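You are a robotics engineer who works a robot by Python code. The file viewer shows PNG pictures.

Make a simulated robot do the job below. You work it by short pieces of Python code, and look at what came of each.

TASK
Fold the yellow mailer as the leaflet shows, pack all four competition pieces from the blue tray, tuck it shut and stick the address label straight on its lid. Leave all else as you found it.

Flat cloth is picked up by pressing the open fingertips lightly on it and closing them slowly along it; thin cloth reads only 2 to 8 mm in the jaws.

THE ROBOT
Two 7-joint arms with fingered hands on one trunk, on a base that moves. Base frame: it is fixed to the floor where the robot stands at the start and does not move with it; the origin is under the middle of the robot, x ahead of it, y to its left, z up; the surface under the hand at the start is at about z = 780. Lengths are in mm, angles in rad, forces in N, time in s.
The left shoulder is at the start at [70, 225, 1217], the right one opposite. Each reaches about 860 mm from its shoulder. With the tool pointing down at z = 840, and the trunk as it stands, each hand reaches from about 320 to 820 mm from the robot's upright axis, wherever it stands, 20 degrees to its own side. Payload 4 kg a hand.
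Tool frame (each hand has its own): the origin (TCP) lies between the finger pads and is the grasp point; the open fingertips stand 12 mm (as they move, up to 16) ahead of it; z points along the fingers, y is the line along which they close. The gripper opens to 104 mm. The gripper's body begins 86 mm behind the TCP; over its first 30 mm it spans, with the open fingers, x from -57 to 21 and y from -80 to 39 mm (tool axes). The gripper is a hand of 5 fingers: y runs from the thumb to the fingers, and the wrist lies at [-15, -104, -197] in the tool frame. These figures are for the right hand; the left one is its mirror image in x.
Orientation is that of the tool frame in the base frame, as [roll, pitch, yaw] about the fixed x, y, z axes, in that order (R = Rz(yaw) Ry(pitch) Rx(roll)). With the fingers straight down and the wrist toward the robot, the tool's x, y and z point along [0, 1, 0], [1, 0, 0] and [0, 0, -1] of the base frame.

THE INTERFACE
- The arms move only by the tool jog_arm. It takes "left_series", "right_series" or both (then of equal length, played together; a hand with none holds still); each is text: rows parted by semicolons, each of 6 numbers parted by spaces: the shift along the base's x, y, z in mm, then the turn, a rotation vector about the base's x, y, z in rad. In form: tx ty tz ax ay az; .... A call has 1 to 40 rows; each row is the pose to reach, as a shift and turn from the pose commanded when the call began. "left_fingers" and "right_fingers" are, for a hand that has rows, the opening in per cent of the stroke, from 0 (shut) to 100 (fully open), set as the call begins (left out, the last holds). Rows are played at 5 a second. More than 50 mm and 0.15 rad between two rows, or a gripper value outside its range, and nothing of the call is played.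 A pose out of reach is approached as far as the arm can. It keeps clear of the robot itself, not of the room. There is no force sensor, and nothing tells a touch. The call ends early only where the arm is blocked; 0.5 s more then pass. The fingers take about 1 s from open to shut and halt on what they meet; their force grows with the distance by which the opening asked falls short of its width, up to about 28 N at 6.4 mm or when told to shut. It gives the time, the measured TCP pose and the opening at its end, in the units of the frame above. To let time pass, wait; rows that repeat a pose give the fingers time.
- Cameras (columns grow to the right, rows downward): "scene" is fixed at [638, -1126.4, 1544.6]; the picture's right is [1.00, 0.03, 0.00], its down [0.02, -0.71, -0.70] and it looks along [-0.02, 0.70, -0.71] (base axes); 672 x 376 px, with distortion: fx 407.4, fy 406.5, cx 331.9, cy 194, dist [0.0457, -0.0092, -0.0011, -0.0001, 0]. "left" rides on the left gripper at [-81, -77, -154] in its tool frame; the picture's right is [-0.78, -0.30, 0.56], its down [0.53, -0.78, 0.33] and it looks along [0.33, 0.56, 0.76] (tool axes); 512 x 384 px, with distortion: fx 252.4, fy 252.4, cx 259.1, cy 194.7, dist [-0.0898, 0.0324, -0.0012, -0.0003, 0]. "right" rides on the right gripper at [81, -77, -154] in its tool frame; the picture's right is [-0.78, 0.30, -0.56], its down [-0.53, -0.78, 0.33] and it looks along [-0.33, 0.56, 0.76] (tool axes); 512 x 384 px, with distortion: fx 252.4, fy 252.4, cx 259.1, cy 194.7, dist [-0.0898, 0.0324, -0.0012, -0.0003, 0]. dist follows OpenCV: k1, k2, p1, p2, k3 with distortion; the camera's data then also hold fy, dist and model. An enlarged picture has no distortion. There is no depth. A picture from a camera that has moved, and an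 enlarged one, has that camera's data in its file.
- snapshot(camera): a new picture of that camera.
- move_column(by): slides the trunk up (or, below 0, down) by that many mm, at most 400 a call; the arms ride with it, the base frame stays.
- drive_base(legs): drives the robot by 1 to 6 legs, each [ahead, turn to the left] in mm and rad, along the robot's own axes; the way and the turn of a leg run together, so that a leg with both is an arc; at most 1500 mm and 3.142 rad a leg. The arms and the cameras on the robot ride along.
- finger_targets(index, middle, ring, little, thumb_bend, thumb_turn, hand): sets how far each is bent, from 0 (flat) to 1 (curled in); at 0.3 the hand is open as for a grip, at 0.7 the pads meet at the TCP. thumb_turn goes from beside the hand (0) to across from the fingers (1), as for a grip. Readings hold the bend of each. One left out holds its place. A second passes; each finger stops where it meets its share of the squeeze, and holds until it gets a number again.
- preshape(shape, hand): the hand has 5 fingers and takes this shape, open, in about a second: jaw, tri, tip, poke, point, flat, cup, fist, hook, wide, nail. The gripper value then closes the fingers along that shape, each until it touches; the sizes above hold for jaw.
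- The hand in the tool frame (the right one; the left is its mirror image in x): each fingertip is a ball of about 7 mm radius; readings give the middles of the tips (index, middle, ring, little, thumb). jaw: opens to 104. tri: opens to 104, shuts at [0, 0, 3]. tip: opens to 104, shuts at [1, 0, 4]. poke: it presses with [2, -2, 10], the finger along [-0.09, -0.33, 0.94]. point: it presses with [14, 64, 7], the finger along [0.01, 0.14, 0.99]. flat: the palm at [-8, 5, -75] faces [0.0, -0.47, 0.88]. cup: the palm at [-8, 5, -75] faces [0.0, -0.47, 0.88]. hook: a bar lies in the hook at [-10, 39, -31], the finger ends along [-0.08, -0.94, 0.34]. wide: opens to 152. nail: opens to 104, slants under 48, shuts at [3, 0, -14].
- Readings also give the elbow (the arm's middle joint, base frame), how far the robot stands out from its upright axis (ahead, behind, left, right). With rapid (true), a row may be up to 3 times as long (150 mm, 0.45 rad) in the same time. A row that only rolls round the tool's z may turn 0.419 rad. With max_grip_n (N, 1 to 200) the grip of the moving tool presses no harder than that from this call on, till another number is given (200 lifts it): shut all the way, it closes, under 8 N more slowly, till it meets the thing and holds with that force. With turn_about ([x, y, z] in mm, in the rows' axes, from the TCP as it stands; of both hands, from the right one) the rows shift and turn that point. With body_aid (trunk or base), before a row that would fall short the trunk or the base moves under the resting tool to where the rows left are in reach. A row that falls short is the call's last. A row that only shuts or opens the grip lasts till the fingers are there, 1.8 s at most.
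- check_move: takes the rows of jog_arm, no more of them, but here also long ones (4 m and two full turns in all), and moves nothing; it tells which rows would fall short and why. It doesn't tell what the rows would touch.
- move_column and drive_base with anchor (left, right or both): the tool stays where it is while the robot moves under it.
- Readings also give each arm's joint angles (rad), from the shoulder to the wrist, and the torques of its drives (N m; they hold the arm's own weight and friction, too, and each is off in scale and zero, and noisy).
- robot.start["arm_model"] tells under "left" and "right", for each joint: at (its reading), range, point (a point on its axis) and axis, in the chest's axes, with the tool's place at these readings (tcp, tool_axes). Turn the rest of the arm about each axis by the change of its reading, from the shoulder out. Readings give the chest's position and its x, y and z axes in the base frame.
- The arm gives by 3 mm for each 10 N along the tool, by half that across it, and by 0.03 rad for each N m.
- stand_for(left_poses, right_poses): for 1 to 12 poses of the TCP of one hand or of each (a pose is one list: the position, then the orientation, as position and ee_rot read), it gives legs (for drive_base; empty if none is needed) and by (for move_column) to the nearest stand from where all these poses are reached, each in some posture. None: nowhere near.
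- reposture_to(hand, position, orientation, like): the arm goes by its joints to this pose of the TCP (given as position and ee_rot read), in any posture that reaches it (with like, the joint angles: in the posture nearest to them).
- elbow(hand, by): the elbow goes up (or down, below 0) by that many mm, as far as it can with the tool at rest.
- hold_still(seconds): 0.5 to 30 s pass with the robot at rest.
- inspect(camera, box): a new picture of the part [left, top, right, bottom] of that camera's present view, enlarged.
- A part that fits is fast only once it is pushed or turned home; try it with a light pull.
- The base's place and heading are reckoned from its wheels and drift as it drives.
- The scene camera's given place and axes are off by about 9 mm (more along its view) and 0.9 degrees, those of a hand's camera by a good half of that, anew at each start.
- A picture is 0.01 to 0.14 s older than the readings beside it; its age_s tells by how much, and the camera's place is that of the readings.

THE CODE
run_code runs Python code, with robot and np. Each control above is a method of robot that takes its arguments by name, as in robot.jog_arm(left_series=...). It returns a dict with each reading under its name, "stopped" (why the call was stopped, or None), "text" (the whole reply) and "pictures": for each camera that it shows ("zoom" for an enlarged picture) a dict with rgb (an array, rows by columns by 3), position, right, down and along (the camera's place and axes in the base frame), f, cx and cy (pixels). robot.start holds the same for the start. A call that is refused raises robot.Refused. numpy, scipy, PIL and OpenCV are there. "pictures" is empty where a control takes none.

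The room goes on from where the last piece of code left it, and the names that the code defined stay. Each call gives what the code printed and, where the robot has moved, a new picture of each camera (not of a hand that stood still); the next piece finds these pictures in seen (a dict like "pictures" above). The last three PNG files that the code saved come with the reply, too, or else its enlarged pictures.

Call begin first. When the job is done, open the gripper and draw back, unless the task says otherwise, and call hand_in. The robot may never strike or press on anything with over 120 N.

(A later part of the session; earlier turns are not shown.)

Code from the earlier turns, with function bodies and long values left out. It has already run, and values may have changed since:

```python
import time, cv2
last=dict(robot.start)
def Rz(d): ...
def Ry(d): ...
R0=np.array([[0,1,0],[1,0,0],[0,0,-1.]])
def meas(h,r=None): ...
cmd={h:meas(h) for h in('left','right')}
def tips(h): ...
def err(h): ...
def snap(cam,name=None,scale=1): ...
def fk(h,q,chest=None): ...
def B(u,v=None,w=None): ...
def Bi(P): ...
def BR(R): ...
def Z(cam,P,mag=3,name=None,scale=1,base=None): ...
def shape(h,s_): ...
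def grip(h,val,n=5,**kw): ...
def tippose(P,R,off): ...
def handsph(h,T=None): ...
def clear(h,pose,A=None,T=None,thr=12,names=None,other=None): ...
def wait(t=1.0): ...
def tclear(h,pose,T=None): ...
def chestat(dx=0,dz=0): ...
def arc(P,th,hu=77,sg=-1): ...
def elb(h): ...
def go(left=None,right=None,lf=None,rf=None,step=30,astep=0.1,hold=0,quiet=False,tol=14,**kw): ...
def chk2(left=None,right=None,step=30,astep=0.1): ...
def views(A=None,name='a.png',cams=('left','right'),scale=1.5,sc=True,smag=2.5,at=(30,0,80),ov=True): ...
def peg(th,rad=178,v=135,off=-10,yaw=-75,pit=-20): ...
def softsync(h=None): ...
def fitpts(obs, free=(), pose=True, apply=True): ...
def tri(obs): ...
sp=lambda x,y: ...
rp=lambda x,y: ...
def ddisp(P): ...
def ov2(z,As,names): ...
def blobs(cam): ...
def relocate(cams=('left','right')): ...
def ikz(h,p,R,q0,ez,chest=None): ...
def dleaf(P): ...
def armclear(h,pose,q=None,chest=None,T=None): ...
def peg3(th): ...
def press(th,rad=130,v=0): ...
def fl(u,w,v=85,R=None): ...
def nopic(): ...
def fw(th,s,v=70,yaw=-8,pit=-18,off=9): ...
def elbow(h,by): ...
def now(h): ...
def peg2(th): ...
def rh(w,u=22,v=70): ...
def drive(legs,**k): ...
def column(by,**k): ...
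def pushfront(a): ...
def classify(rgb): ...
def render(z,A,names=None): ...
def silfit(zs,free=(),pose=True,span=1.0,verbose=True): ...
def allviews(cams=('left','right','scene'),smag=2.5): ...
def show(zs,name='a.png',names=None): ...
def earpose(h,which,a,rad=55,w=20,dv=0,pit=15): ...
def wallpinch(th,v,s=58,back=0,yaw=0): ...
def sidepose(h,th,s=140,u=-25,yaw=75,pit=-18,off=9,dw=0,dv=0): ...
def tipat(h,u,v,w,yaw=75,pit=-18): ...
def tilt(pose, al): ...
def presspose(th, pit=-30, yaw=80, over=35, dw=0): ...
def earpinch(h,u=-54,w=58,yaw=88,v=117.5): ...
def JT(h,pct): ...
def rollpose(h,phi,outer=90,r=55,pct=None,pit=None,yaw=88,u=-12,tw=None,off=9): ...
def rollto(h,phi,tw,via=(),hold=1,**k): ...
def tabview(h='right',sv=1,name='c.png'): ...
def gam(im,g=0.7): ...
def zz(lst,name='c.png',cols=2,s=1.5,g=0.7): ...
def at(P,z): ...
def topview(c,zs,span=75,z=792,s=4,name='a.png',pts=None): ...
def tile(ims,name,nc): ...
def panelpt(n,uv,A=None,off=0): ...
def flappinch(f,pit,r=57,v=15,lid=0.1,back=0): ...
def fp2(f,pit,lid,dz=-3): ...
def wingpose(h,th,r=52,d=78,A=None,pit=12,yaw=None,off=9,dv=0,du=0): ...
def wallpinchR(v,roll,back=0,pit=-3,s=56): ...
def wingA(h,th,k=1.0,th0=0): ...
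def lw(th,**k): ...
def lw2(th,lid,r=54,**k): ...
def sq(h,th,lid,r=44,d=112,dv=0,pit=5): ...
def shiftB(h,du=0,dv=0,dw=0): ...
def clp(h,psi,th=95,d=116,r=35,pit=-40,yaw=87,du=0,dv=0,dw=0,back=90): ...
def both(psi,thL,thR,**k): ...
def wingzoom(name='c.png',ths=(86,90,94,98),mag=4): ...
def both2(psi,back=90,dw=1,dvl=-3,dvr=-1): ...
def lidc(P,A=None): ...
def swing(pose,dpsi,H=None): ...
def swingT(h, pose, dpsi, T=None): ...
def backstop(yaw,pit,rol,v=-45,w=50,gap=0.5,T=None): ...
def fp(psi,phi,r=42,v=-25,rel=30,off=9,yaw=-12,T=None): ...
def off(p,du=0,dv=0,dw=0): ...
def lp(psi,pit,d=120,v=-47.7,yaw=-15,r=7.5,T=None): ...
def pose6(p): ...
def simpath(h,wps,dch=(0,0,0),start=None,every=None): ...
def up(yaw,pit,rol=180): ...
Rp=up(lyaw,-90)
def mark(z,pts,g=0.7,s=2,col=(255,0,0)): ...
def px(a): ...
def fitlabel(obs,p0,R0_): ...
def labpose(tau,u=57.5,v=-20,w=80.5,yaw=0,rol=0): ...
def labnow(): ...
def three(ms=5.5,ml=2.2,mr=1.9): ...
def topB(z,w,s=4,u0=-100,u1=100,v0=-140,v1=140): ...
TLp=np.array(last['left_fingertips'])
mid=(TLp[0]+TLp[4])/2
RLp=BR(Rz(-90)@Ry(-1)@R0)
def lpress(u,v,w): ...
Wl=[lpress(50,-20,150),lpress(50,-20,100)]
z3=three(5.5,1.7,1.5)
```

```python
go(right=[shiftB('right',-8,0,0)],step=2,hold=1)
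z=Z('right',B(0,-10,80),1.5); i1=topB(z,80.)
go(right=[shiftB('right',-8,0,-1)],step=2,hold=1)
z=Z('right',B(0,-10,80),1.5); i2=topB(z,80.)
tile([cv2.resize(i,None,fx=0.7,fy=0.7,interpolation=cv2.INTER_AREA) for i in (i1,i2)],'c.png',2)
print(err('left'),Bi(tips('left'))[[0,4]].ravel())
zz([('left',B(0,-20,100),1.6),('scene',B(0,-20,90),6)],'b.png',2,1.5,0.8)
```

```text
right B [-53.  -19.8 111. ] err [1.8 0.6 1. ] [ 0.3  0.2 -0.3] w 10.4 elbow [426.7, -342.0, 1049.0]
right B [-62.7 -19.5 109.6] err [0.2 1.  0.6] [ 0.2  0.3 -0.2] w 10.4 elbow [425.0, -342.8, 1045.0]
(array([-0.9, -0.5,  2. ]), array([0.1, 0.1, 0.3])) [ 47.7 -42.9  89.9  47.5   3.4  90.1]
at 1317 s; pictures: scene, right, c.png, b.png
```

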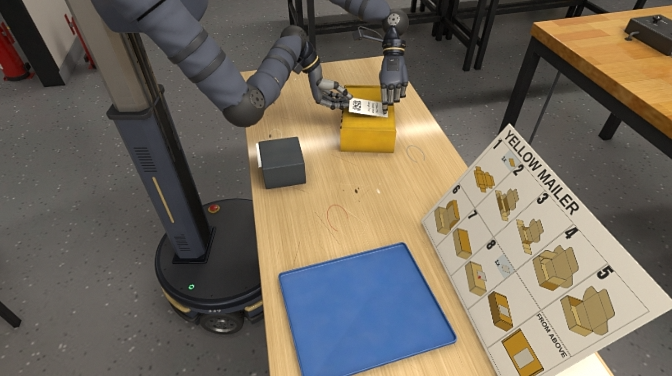

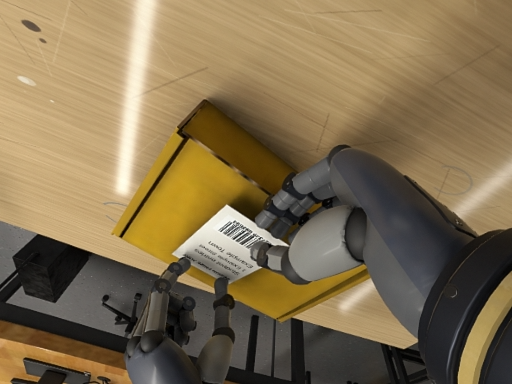

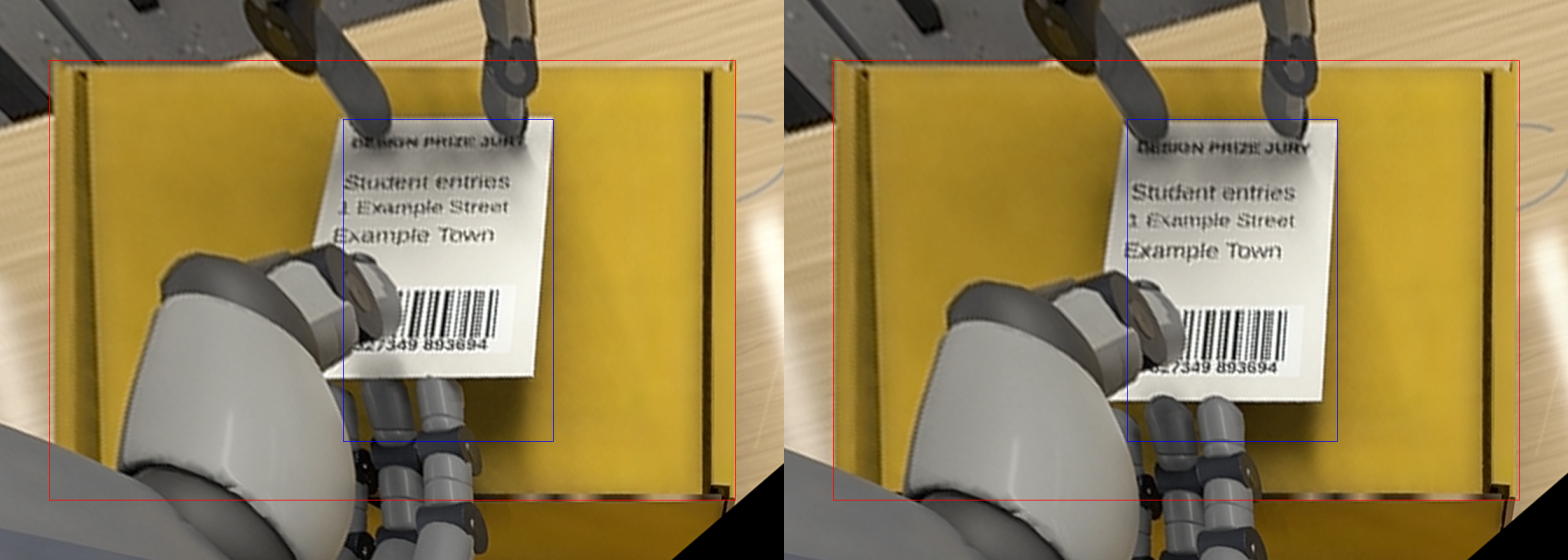

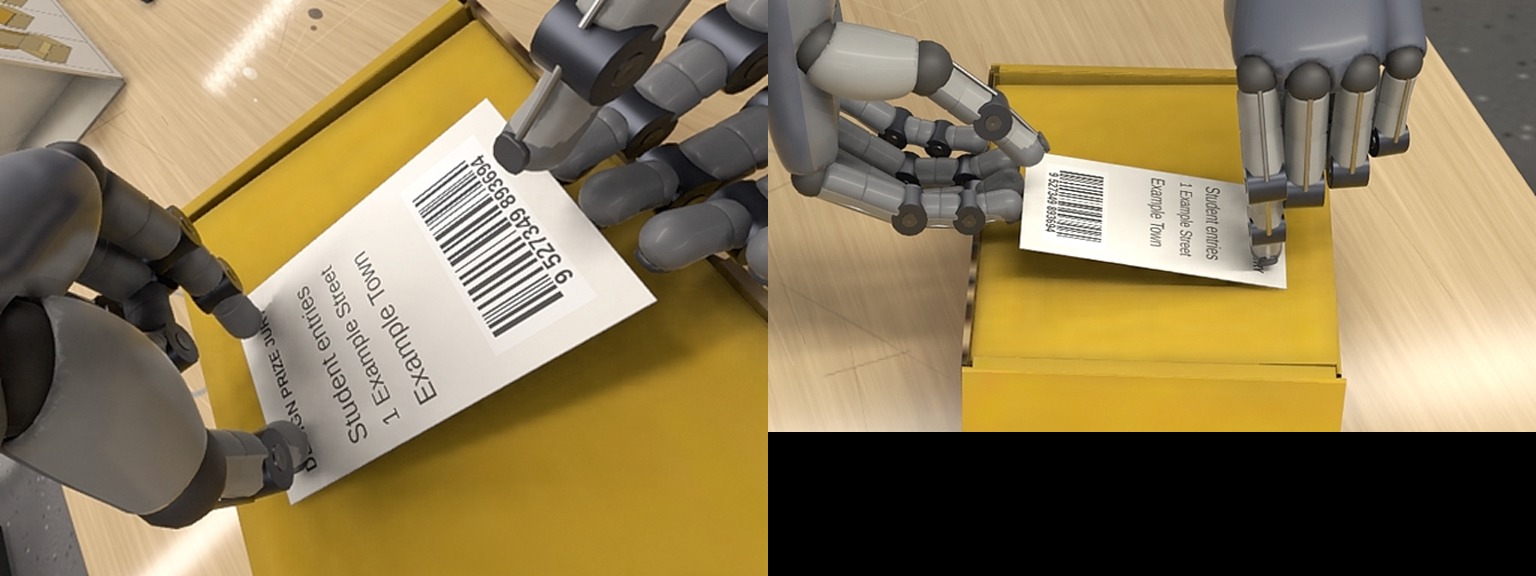

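```python
go(right=[shiftB('right',-4,0,0),shiftB('right',-10,0,0)],left=[lpress(48,-20,87.3),lpress(48,-20,86.5)],step=2,hold=2)
go(right=[shiftB('right',-25,0,15)],step=5,hold=1)
print(err('left'),Bi(tips('left'))[[0,4]].ravel())
z3=three(5.5,1.7,1.5)
tile([topB(z3[0],80.)],'a.png',1); tile([topB(z3[2],80.)],'c.png',1)
zz([('left',B(0,-20,90),1.6),('scene',B(0,-20,90),6)],'b.png',2,1.5,0.8)
```

```text
left B [ 47.9 -21.1  92. ] err [-0.2 -0.2  1.8] [0.1 0.1 0.3] w 34.0 elbow [521.0, 169.7, 1167.3]
right B [-71.2 -20.  108.1] err [ 1.6  0.4 -0.9] [ 0.2  0.2 -0.2] w 10.5 elbow [424.3, -343.9, 1043.2]
right B [-96.9 -20.9 123.3] err [ 0.8 -0.5 -0.7] [ 0.2  0.2 -0.2] w 10.5 elbow [415.5, -344.6, 1038.8]
(array([-0.9,  0.4,  2.2]), array([0.2, 0.2, 0.3])) [ 47.7 -42.   88.6  47.2   3.   88.4]
at 1321 s; pictures: scene, right, a.png, c.png, b.png
```

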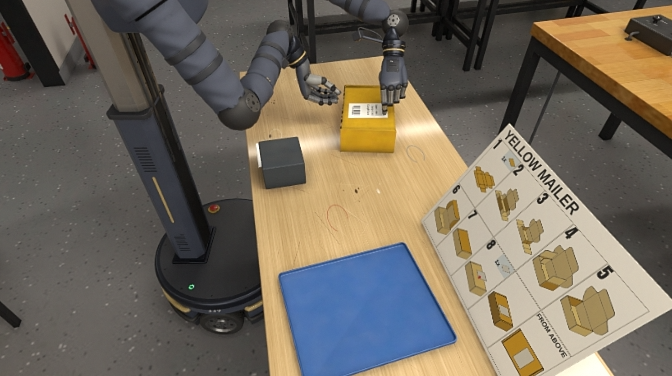

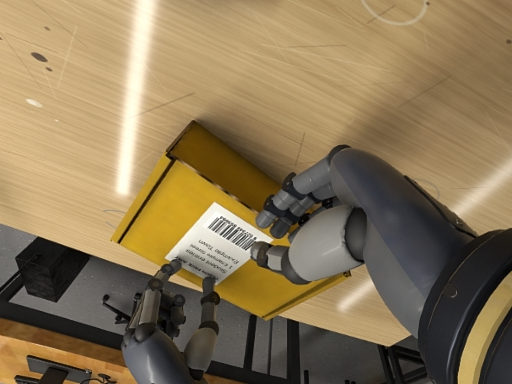

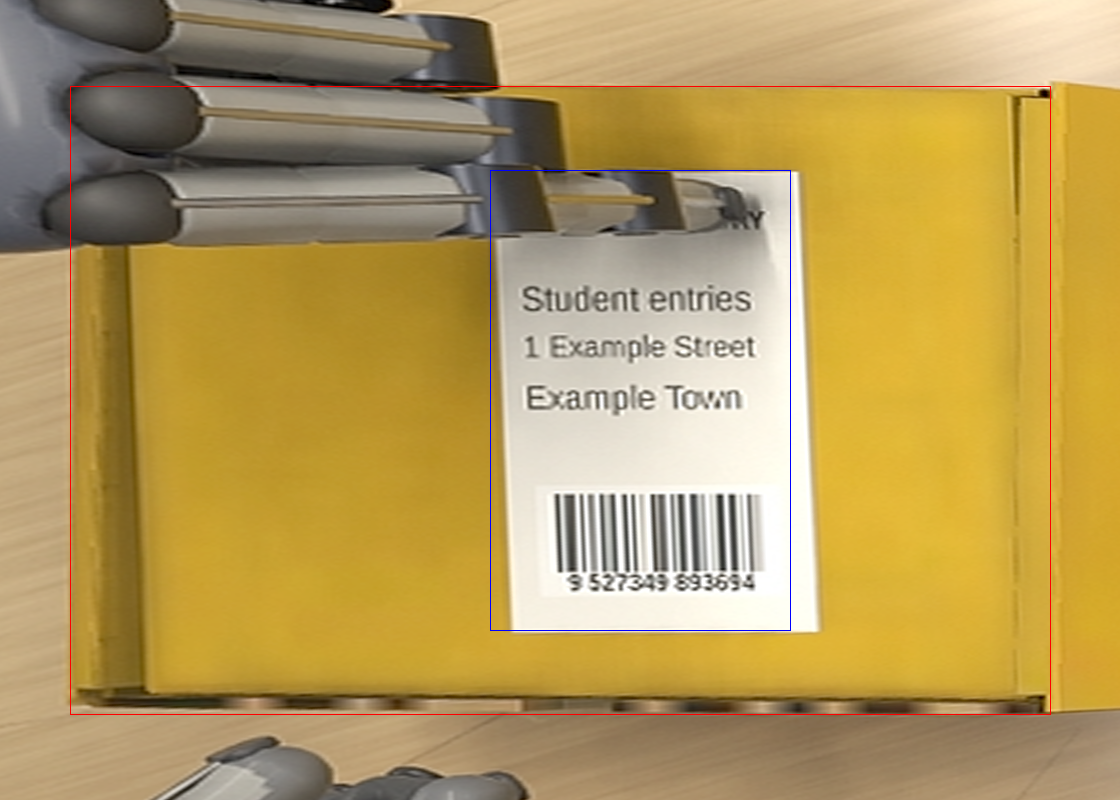

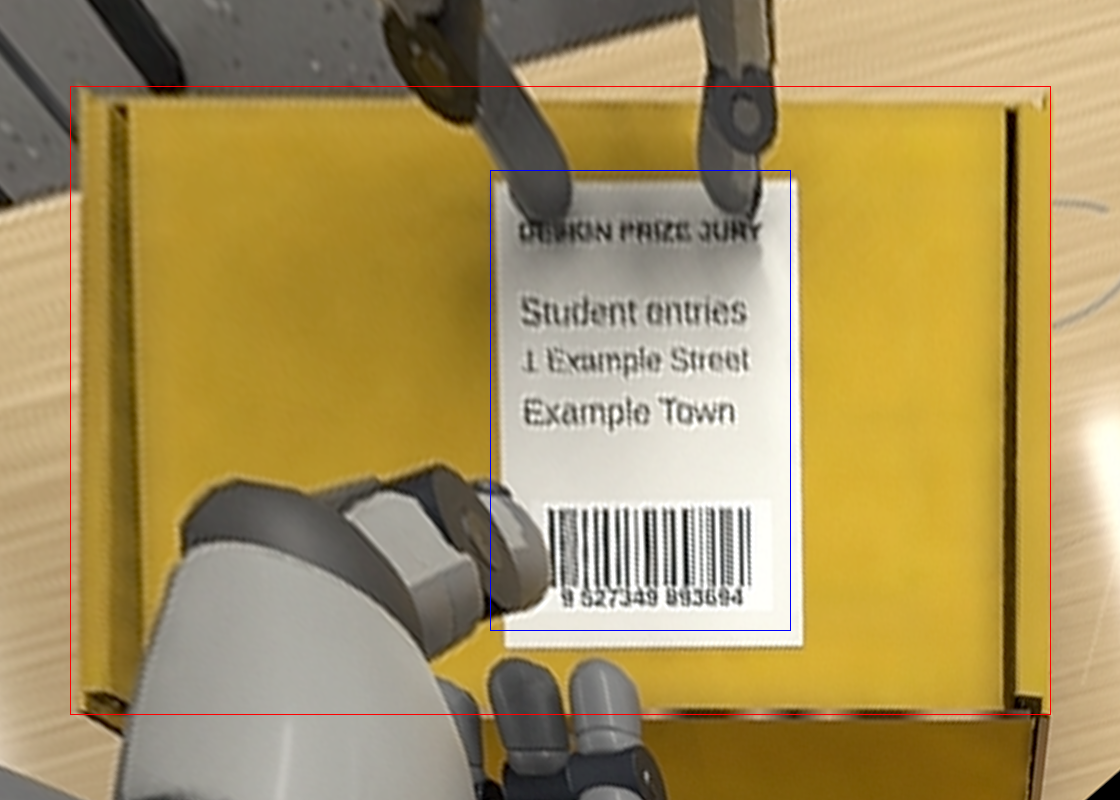

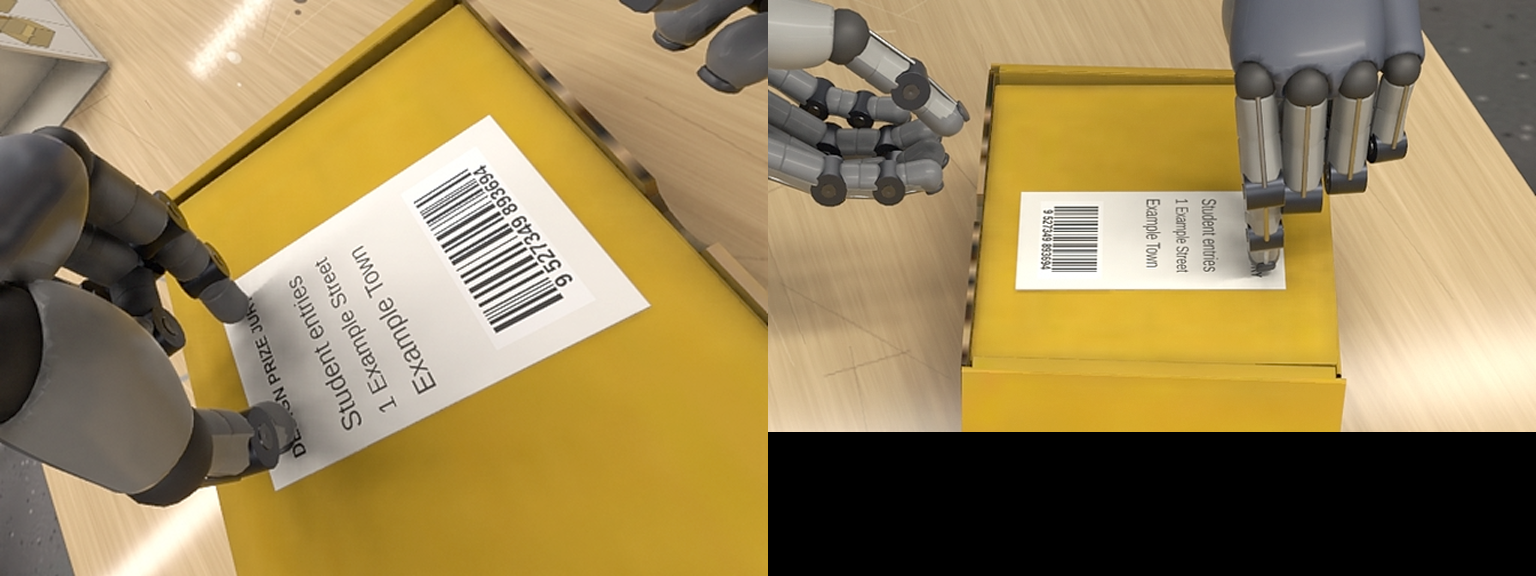

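```python
go(right=[shiftB('right',-60,-20,50)],step=15)
def presslab(u,wc,depth=5.5,v=-21.5):
    go(left=[lpress(u,v,wc+8),lpress(u,v,wc+1)],step=8,quiet=True)
    go(left=[lpress(u,v,wc-depth)],step=2,hold=8,quiet=True); print(u,err('left')[0],Bi(tips('left'))[[0,4]].ravel())
    go(left=[lpress(u,v,wc+1),lpress(u,v,wc+10)],step=4,quiet=True)
go(left=[lpress(48,-20,84)],step=2,hold=8,quiet=True); print(err('left')[0])
go(left=[lpress(48,-20,90),lpress(48,-20,99)],step=3,quiet=True)
for u,wc in ((22,88.6),(-2,88.1),(-24,87.6),(-46,87.1)): presslab(u,wc)
go(left=[lpress(-20,20,190)],step=20)
z3=three(5.5,2,1.7)
for z,n in zip(z3,'abc'): tile([topB(z,79.5)],n+'.png',1)
```

```text
right B [-157.4  -41.1  173.4] err [ 0.4 -0.7 -0.6] [ 0.3  0.2 -0.2] w 10.5 elbow [398.5, -352.7, 1032.4]
[-1.5 -0.9  2.9]
22 [ 0.5 -0.2  2.9] [ 23.  -43.9  85.8  22.7   1.3  87.7]
-2 [ 1.9 -1.9  3.9] [  0.6 -45.6  86.3   0.5  -0.8  86.7]
-24 [-1.   0.2  3.5] [-24.5 -44.8  85.  -25.1   1.7  86.5]
-46 [ 0.  -0.9  3.5] [-45.5 -45.8  84.4 -45.5   0.7  83.8]
left B [-21.8  19.9 194.4] err [-1.8  0.8  0.7] [0.1 0.2 0.3] w 32.3 elbow [495.2, 292.4, 1209.3]
at 1349 s; pictures: scene, right, left, a.png, b.png, c.png
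```

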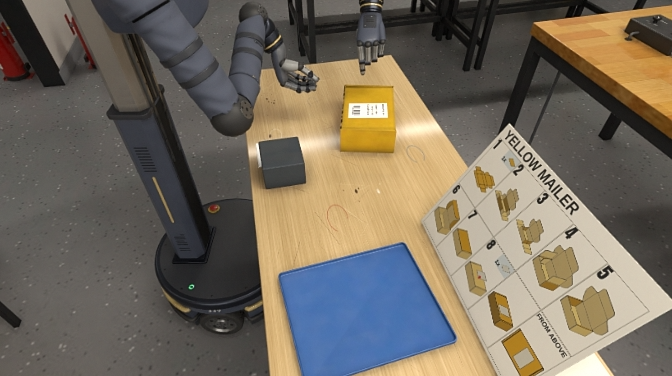

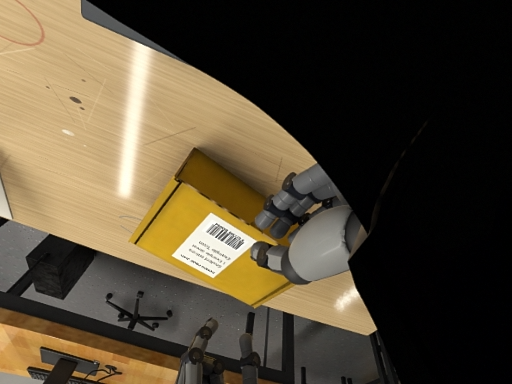

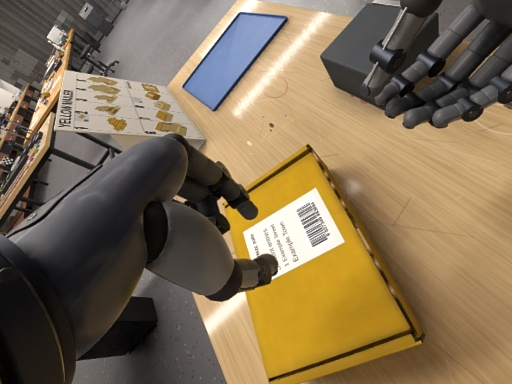

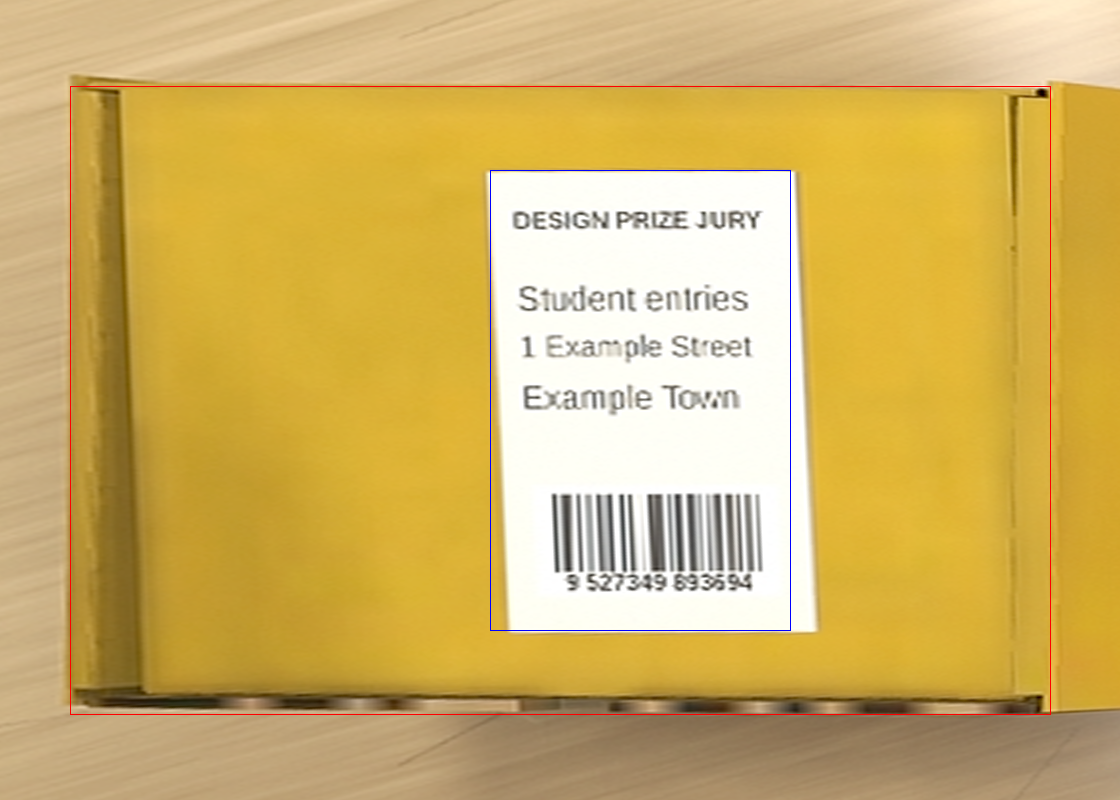

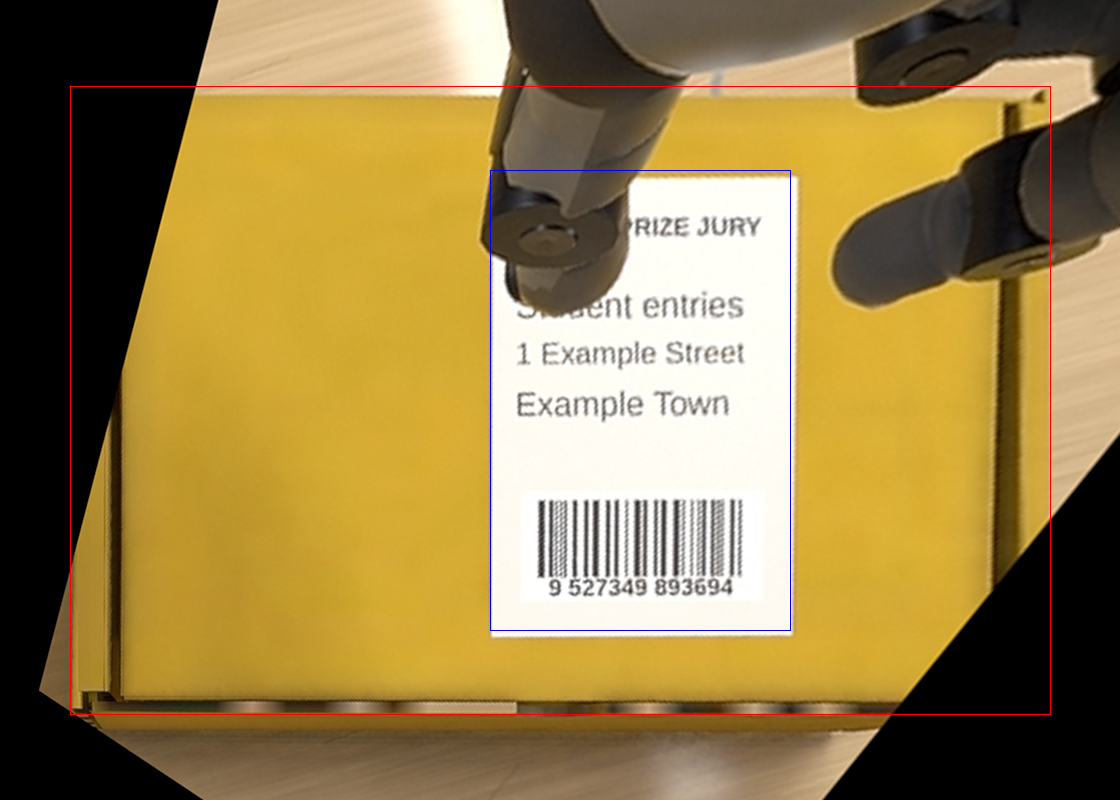

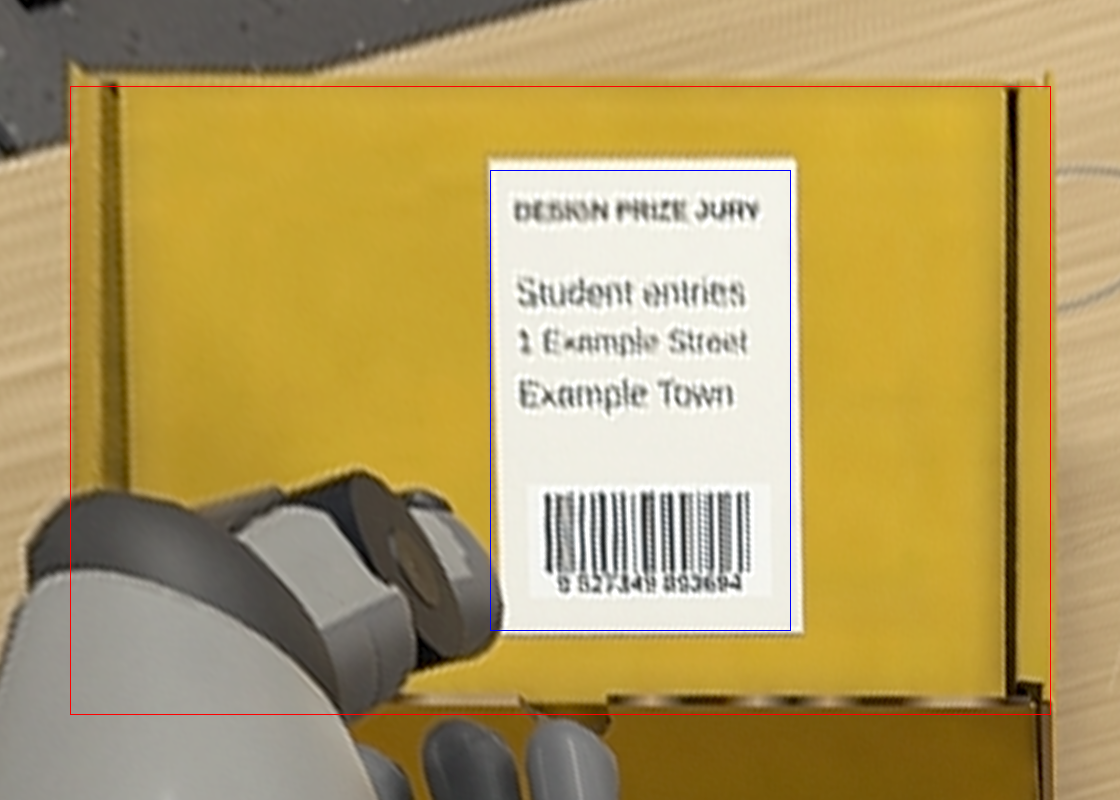

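```python
print(last['right_joint angles'])
WR=[(cmd['right'][0]+[10,-50,30],cmd['right'][1]),(np.array([570,-300,1010.]),up(8,-80)),(np.array([540,-410,985.]),Rp)]
print(chk2(right=WR))
go(right=WR,step=25); print(last['right_joint angles'],now('right'))
grip('left',46,4); TLp=np.array(last['left_fingertips']); mid=(TLp[0]+TLp[4])/2; print(TLp[[0,4]])
for u,wc in ((49,89.0),(0,88.0),(-50,87.0)): presslab(u,wc,depth=6,v=-21)
grip('left',4,4); TLp=np.array(last['left_fingertips']); mid=(TLp[0]+TLp[4])/2; print(TLp[[0,4]])
for u,wc in ((-40,87.0),(40,88.8),(0,88.0)): presslab(u,wc,depth=7.5,v=-21)
go(left=[lpress(-20,40,200)],step=20)
zq=[Z('scene',B(0,0,85),5.5),Z('left',B(0,0,80),1.7)]
for z,n in zip(zq,'ab'): tile([topB(z,79.5)],n+'.png',1)
```

```text
[0.447, 0.14, -1.358, 2.011, -0.094, -1.902, -1.756]
right hand would fall short: row 8, 9 (row 8: joint 4 at its end (1 is at the shoulder); short by 19.0 mm and 0.035 rad; another posture of the arm reaches the last pose; with body_aid the robot looks for a place from which the rows are in reach)
HALT: None ['right'] ['right hand out of reach, approached as far as the arm can: row 9 (row 9: joint 4 at its end (1 is at the shoulder); short by 5.0 mm and 0.0 rad)']
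right wanted [-161.5 -368.4  204. ] is [-136.9 -229.5  224.7] [0.401, 0.925, -1.26, 2.513, -0.052, -1.501, -1.812]
Traceback (most recent call last):
  File "code226", line 4, in <module>
    go(right=WR,step=25); print(last['right_joint angles'],now('right'))
    ~~^^^^^^^^^^^^^^^^^^
  File "code38", line 20, in go
    raise RuntimeError('stopped')
RuntimeError: stopped
at 1351 s; pictures: scene, right
```

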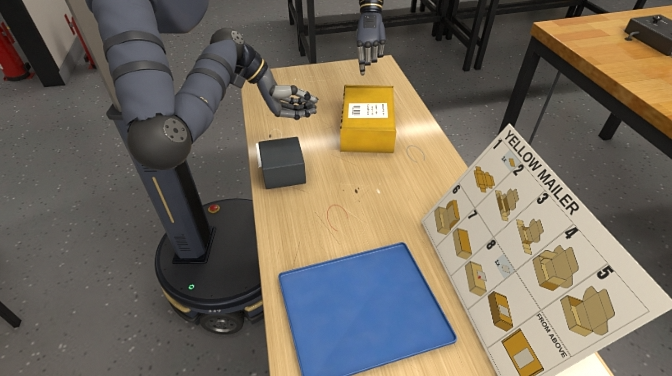

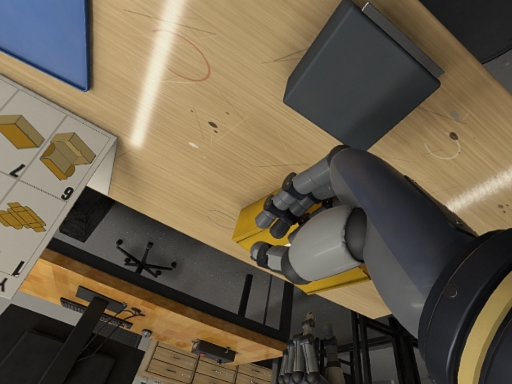

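```python
qa=np.array(last['right_joint angles']); qb=np.array([0.6,1.35,-1.85,2.15,-0.85,-0.9,-1.1]); qc=np.array([1.1,1.6,-1.55,2.0,0.4,-0.55,1.1])
Q=[qa+(qb-qa)*f for f in (.33,.67,1)]+[qb+(qc-qb)*f for f in np.linspace(0,1,7)[1:]]
WR=[fk('right',q)[:2] for q in Q]
for w,q in zip(WR,Q): print(w[0].round(),armclear('right',w,q=q),clear('right',w,thr=40))
c=chk2(right=WR); print(c)
if c.startswith('every'):
    go(right=WR,step=30,rf=100); print(last['right_joint angles'],now('right'))
grip('left',46,4); TLp=np.array(last['left_fingertips']); mid=(TLp[0]+TLp[4])/2; print(TLp[[0,4]])
for u,wc in ((49,89.0),(0,88.0),(-50,87.0)): presslab(u,wc,depth=6,v=-21)
grip('left',4,4); TLp=np.array(last['left_fingertips']); mid=(TLp[0]+TLp[4])/2; print(TLp[[0,4]])
for u,wc in ((-40,87.0),(40,88.8),(0,88.0)): presslab(u,wc,depth=7.5,v=-21)
go(left=[lpress(-20,60,200)],step=20)
zq=[Z('scene',B(0,0,85),5.5),Z('left',B(0,0,80),1.7)]
for z,n in zip(zq,'ab'): tile([topB(z,79.5)],n+'.png',1)
```

```text
[ 589. -316.  984.] ik 0 q4 2.39 q6 -1.30 elbow [ 341. -610. 1169.] disp: hand 79 fore 186 leaf 318 
[ 589. -366.  959.] ik 0 q4 2.27 q6 -1.10 elbow [ 328. -633. 1209.] disp: hand 56 fore 144 leaf 291 
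[ 564. -420.  927.] ik 0 q4 2.15 q6 -0.90 elbow [ 308. -649. 1248.] disp: hand 66 fore 144 leaf 290 
[ 595. -474.  929.] ik 0 q4 2.12 q6 -0.84 elbow [ 307. -653. 1263.] disp: hand 98 fore 163 leaf 265 
[ 615. -520.  934.] ik 0 q4 2.10 q6 -0.78 elbow [ 303. -656. 1277.] disp: hand 140 fore 193 leaf 252 
[ 629. -551.  944.] ik 0 q4 2.08 q6 -0.73 elbow [ 298. -659. 1291.] disp: hand 180 fore 230 leaf 251 
[ 643. -566.  961.] ik 0 q4 2.05 q6 -0.67 elbow [ 291. -661. 1303.] disp: hand 198 fore 270 leaf 250 
[ 660. -567.  988.] ik 0 q4 2.02 q6 -0.61 elbow [ 281. -662. 1313.] disp: hand 231 fore 312 leaf 251 
[ 684. -561. 1031.] ik 0 q4 2.00 q6 -0.55 elbow [ 271. -663. 1322.] disp: hand 302 fore 357 leaf 254 
every row is in reach
right B [ -11.2 -514.   249.9] err [ 0.6 -0.6 -0.1] [ 0.5 -0.1  0.3] w 96.8 elbow [275.2, -664.1, 1333.4]
[0.309, 1.621, -0.785, 2.0, 0.37, -0.524, 1.166] ik 0 q4 2.00 q6 -0.52 elbow [ 274. -663. 1333.] disp: hand 303 fore 358 leaf 223
[[ -0.7  29.8   4.4]
 [  0.  -33.    2.8]]
49 [ 0.4 -0.4  4.5] [ 50.1 -53.7  87.1  49.6  10.1  88. ]
0 [0.7 0.4 3.9] [  1.4 -53.8  85.7   0.8  10.8  86.4]
-50 [-1.9 -1.   4. ] [-51.1 -55.3  84.8 -51.4   8.2  84. ]
[[-1.3  8.8  4.4]
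 [-0.3 -9.8  2.5]]
-40 [-1.3 -0.3  5.3] [-41.7 -30.7  84.  -40.8 -12.   85.6]
40 [-0.2 -1.1  7.2] [ 39.4 -31.4  87.7  40.3 -12.8  89.4]
0 [-0.9 -2.7  5.8] [ -1.3 -33.1  85.6  -0.4 -14.4  87.1]
left B [-19.3  59.2 204.4] err [-0.2 -0.3  0.9] [0.1 0.2 0.3] w 4.4 elbow [478.4, 314.3, 1218.3]
at 1408 s; pictures: scene, right, left, a.png, b.png
```

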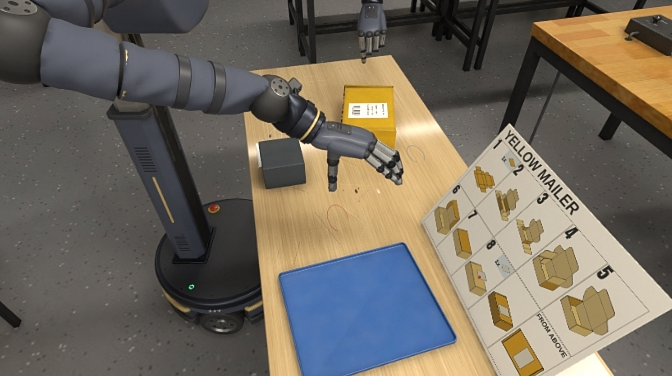

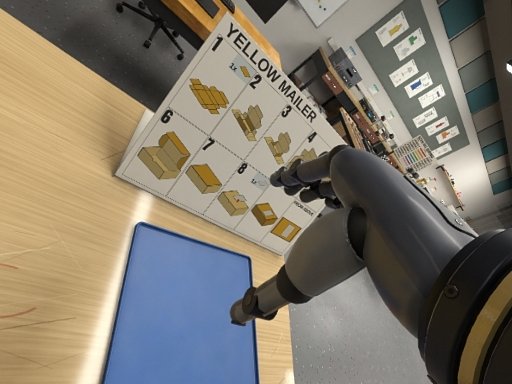

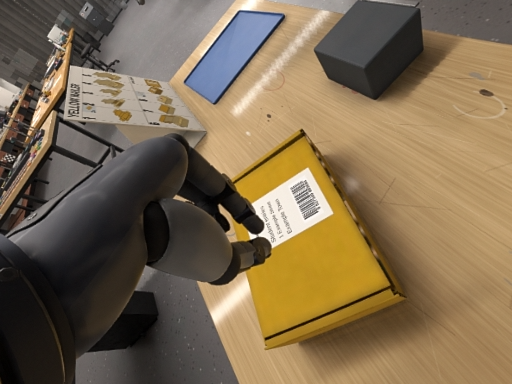

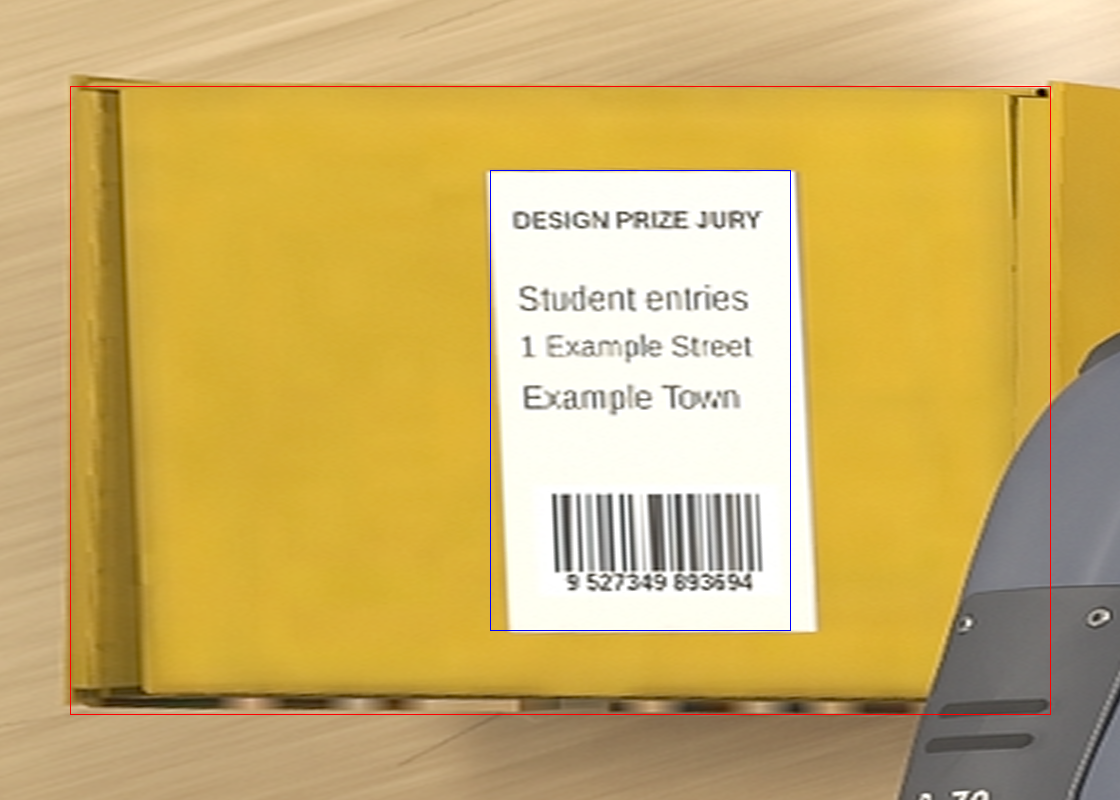

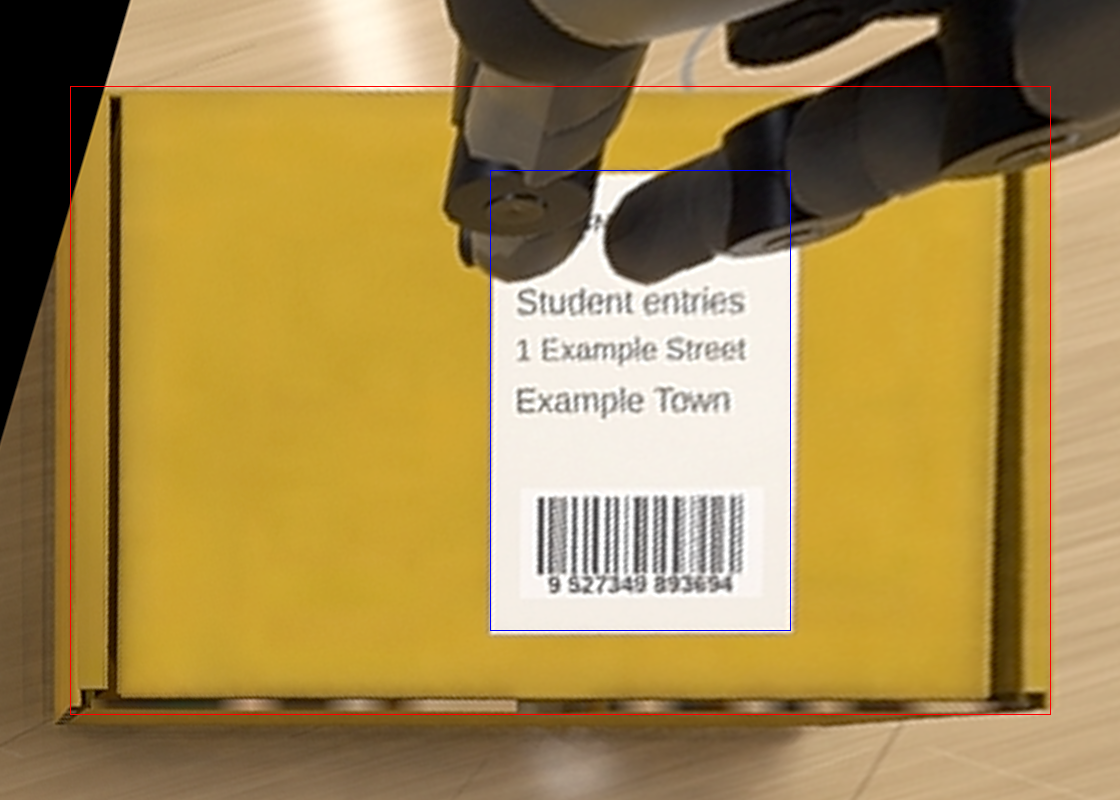

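```python
Lf=(B(-70,230,230),BR(Rz(-45)@Ry(-15)@R0)); Rf=(np.array([620,-560,1080.]),cmd['right'][1])
c=chk2(left=[Lf],right=[Rf]); print(c)
go(left=[Lf],right=[Rf] if c.startswith('every') else None,step=25)
shape('left','jaw'); grip('left',100,4)
z0=Z('scene',B(0,0,50),5); wait(20); z1=Z('scene',B(0,0,50),5)
print('change over 20 s',np.abs(cv2.GaussianBlur(z0['rgb'],(5,5),0).astype(float)-cv2.GaussianBlur(z1['rgb'],(5,5),0)).max(),last['left_width'],last['right_width'])
tile([gam(cv2.resize(z1['rgb'],None,fx=2,fy=2,interpolation=cv2.INTER_CUBIC),0.8)],'a.png',1)
s0=robot.start['pictures']['scene']['rgb']; s1=snap('scene')['rgb']
tile([cv2.resize(i,None,fx=1.5,fy=1.5,interpolation=cv2.INTER_CUBIC) for i in (s0,s1)],'b.png',1)
zz([('left',B(0,0,50),2.2),('left',B(-78,110,60),5)],'c.png',2,1.5,0.7)
```

```text
every row is in reach
left B [-70.9 230.9 231.1] err [-0.8  0.9  1.1] [-0.2  0.3  0.2] w 4.4 elbow [300.9, 438.4, 1273.1]
right B [ -74.6 -513.   298.9] err [ 1.1  2.1 -0.1] [ 0.3 -0.   0.3] w 96.8 elbow [232.3, -648.9, 1421.6]
change over 20 s 15.0 103.0 96.8
at 1439 s; pictures: scene, right, left, a.png, b.png, c.png
```

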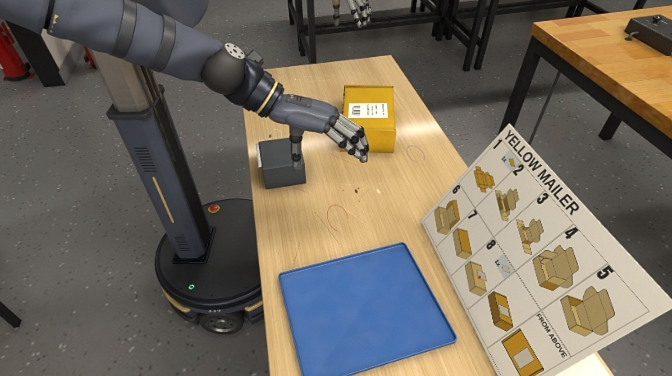

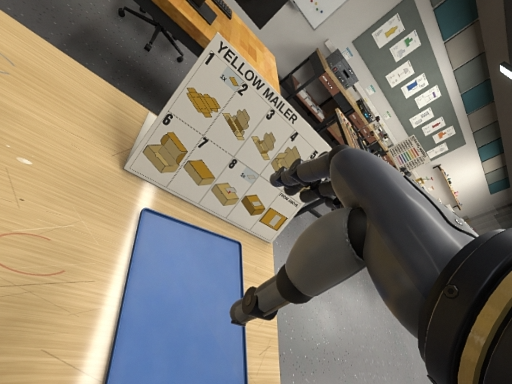

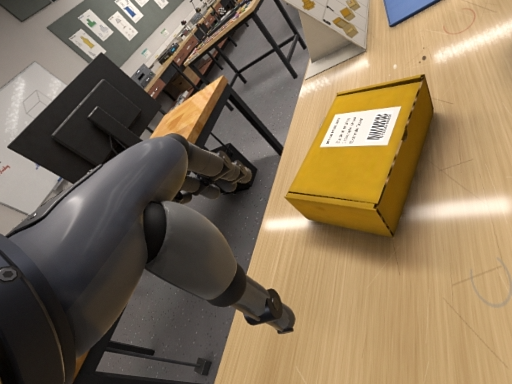

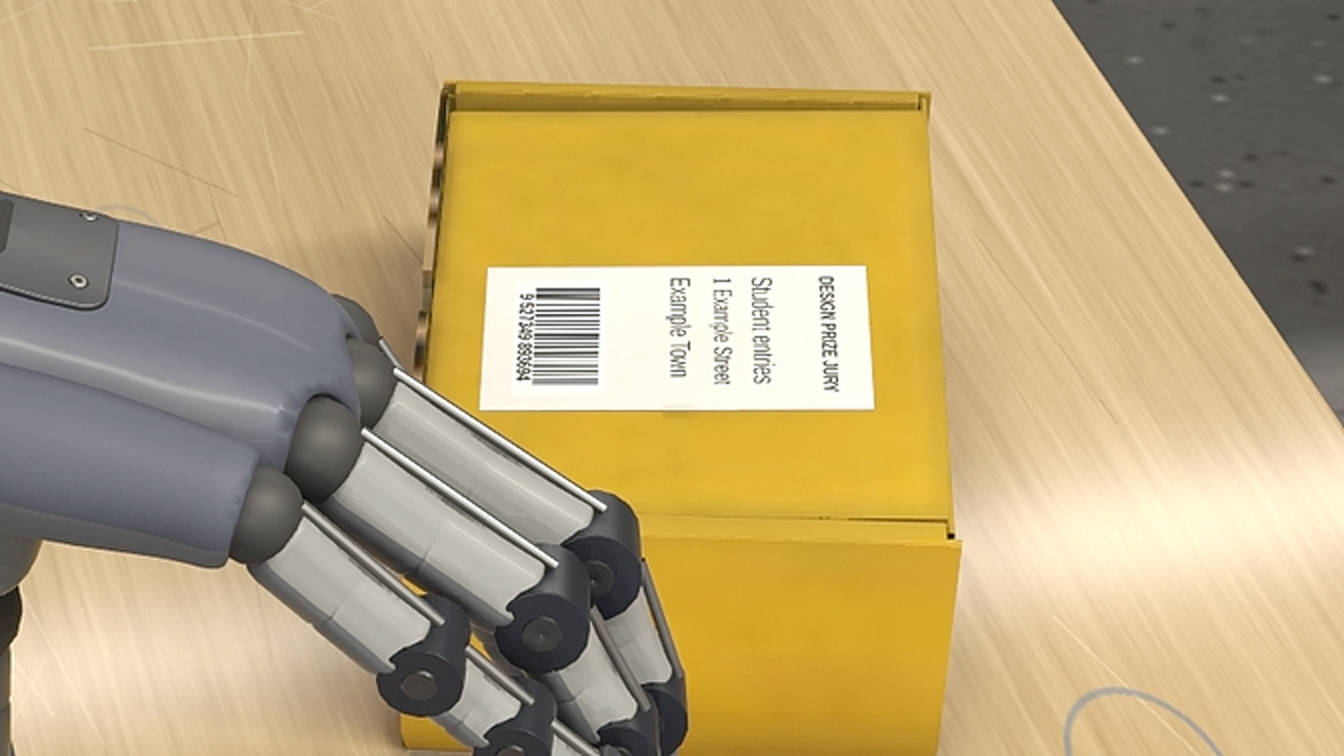

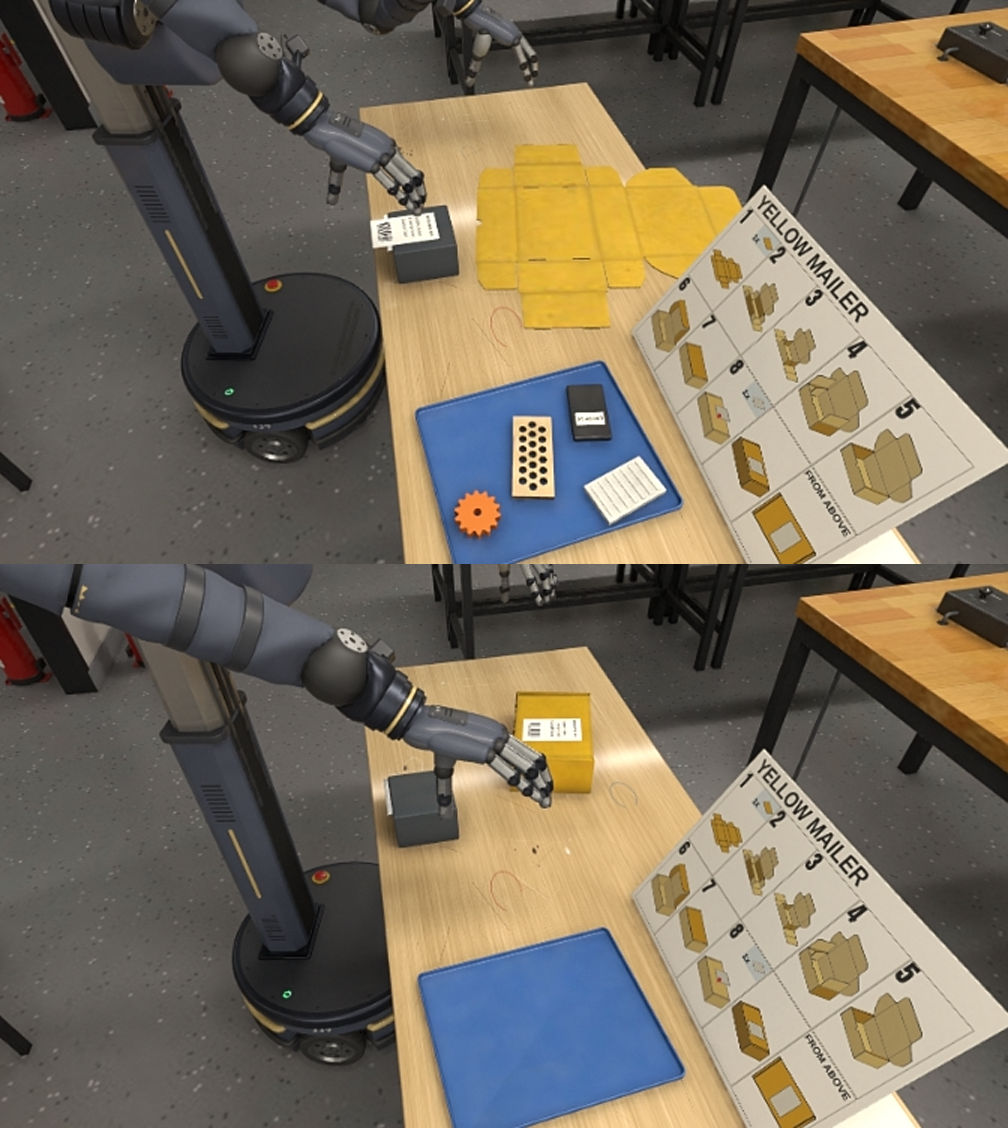

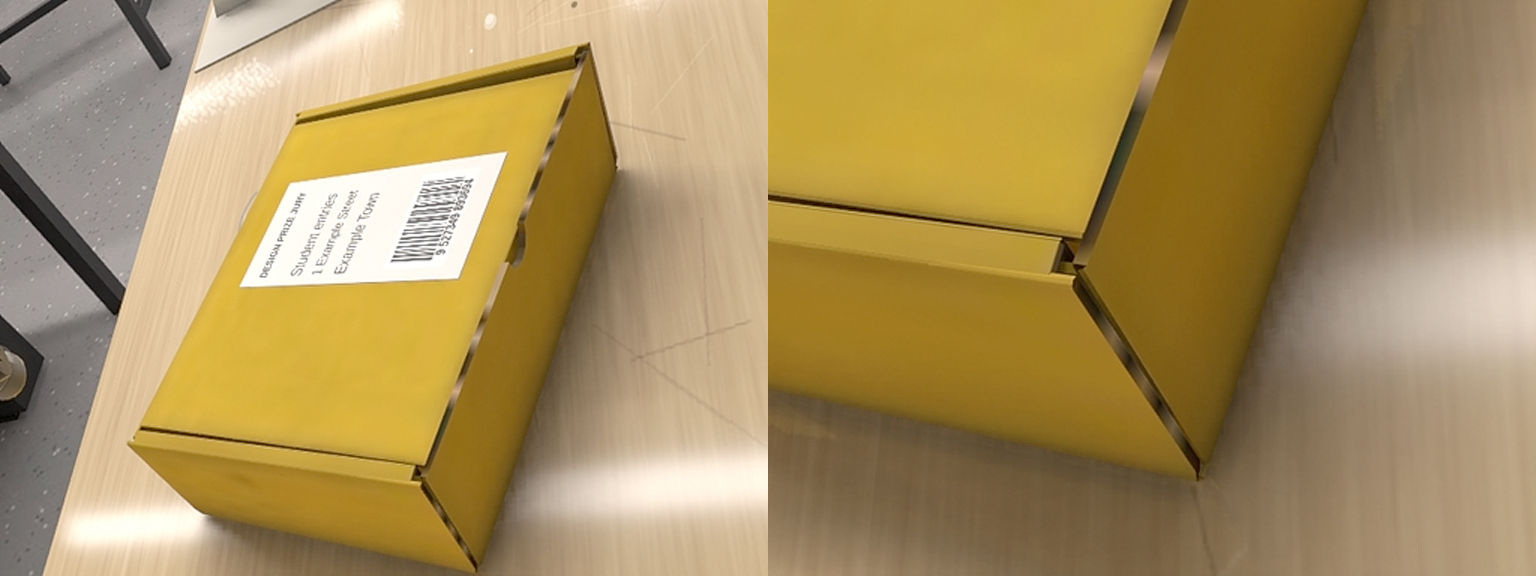

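Request:
hand_in()

```text
Handed in.
```

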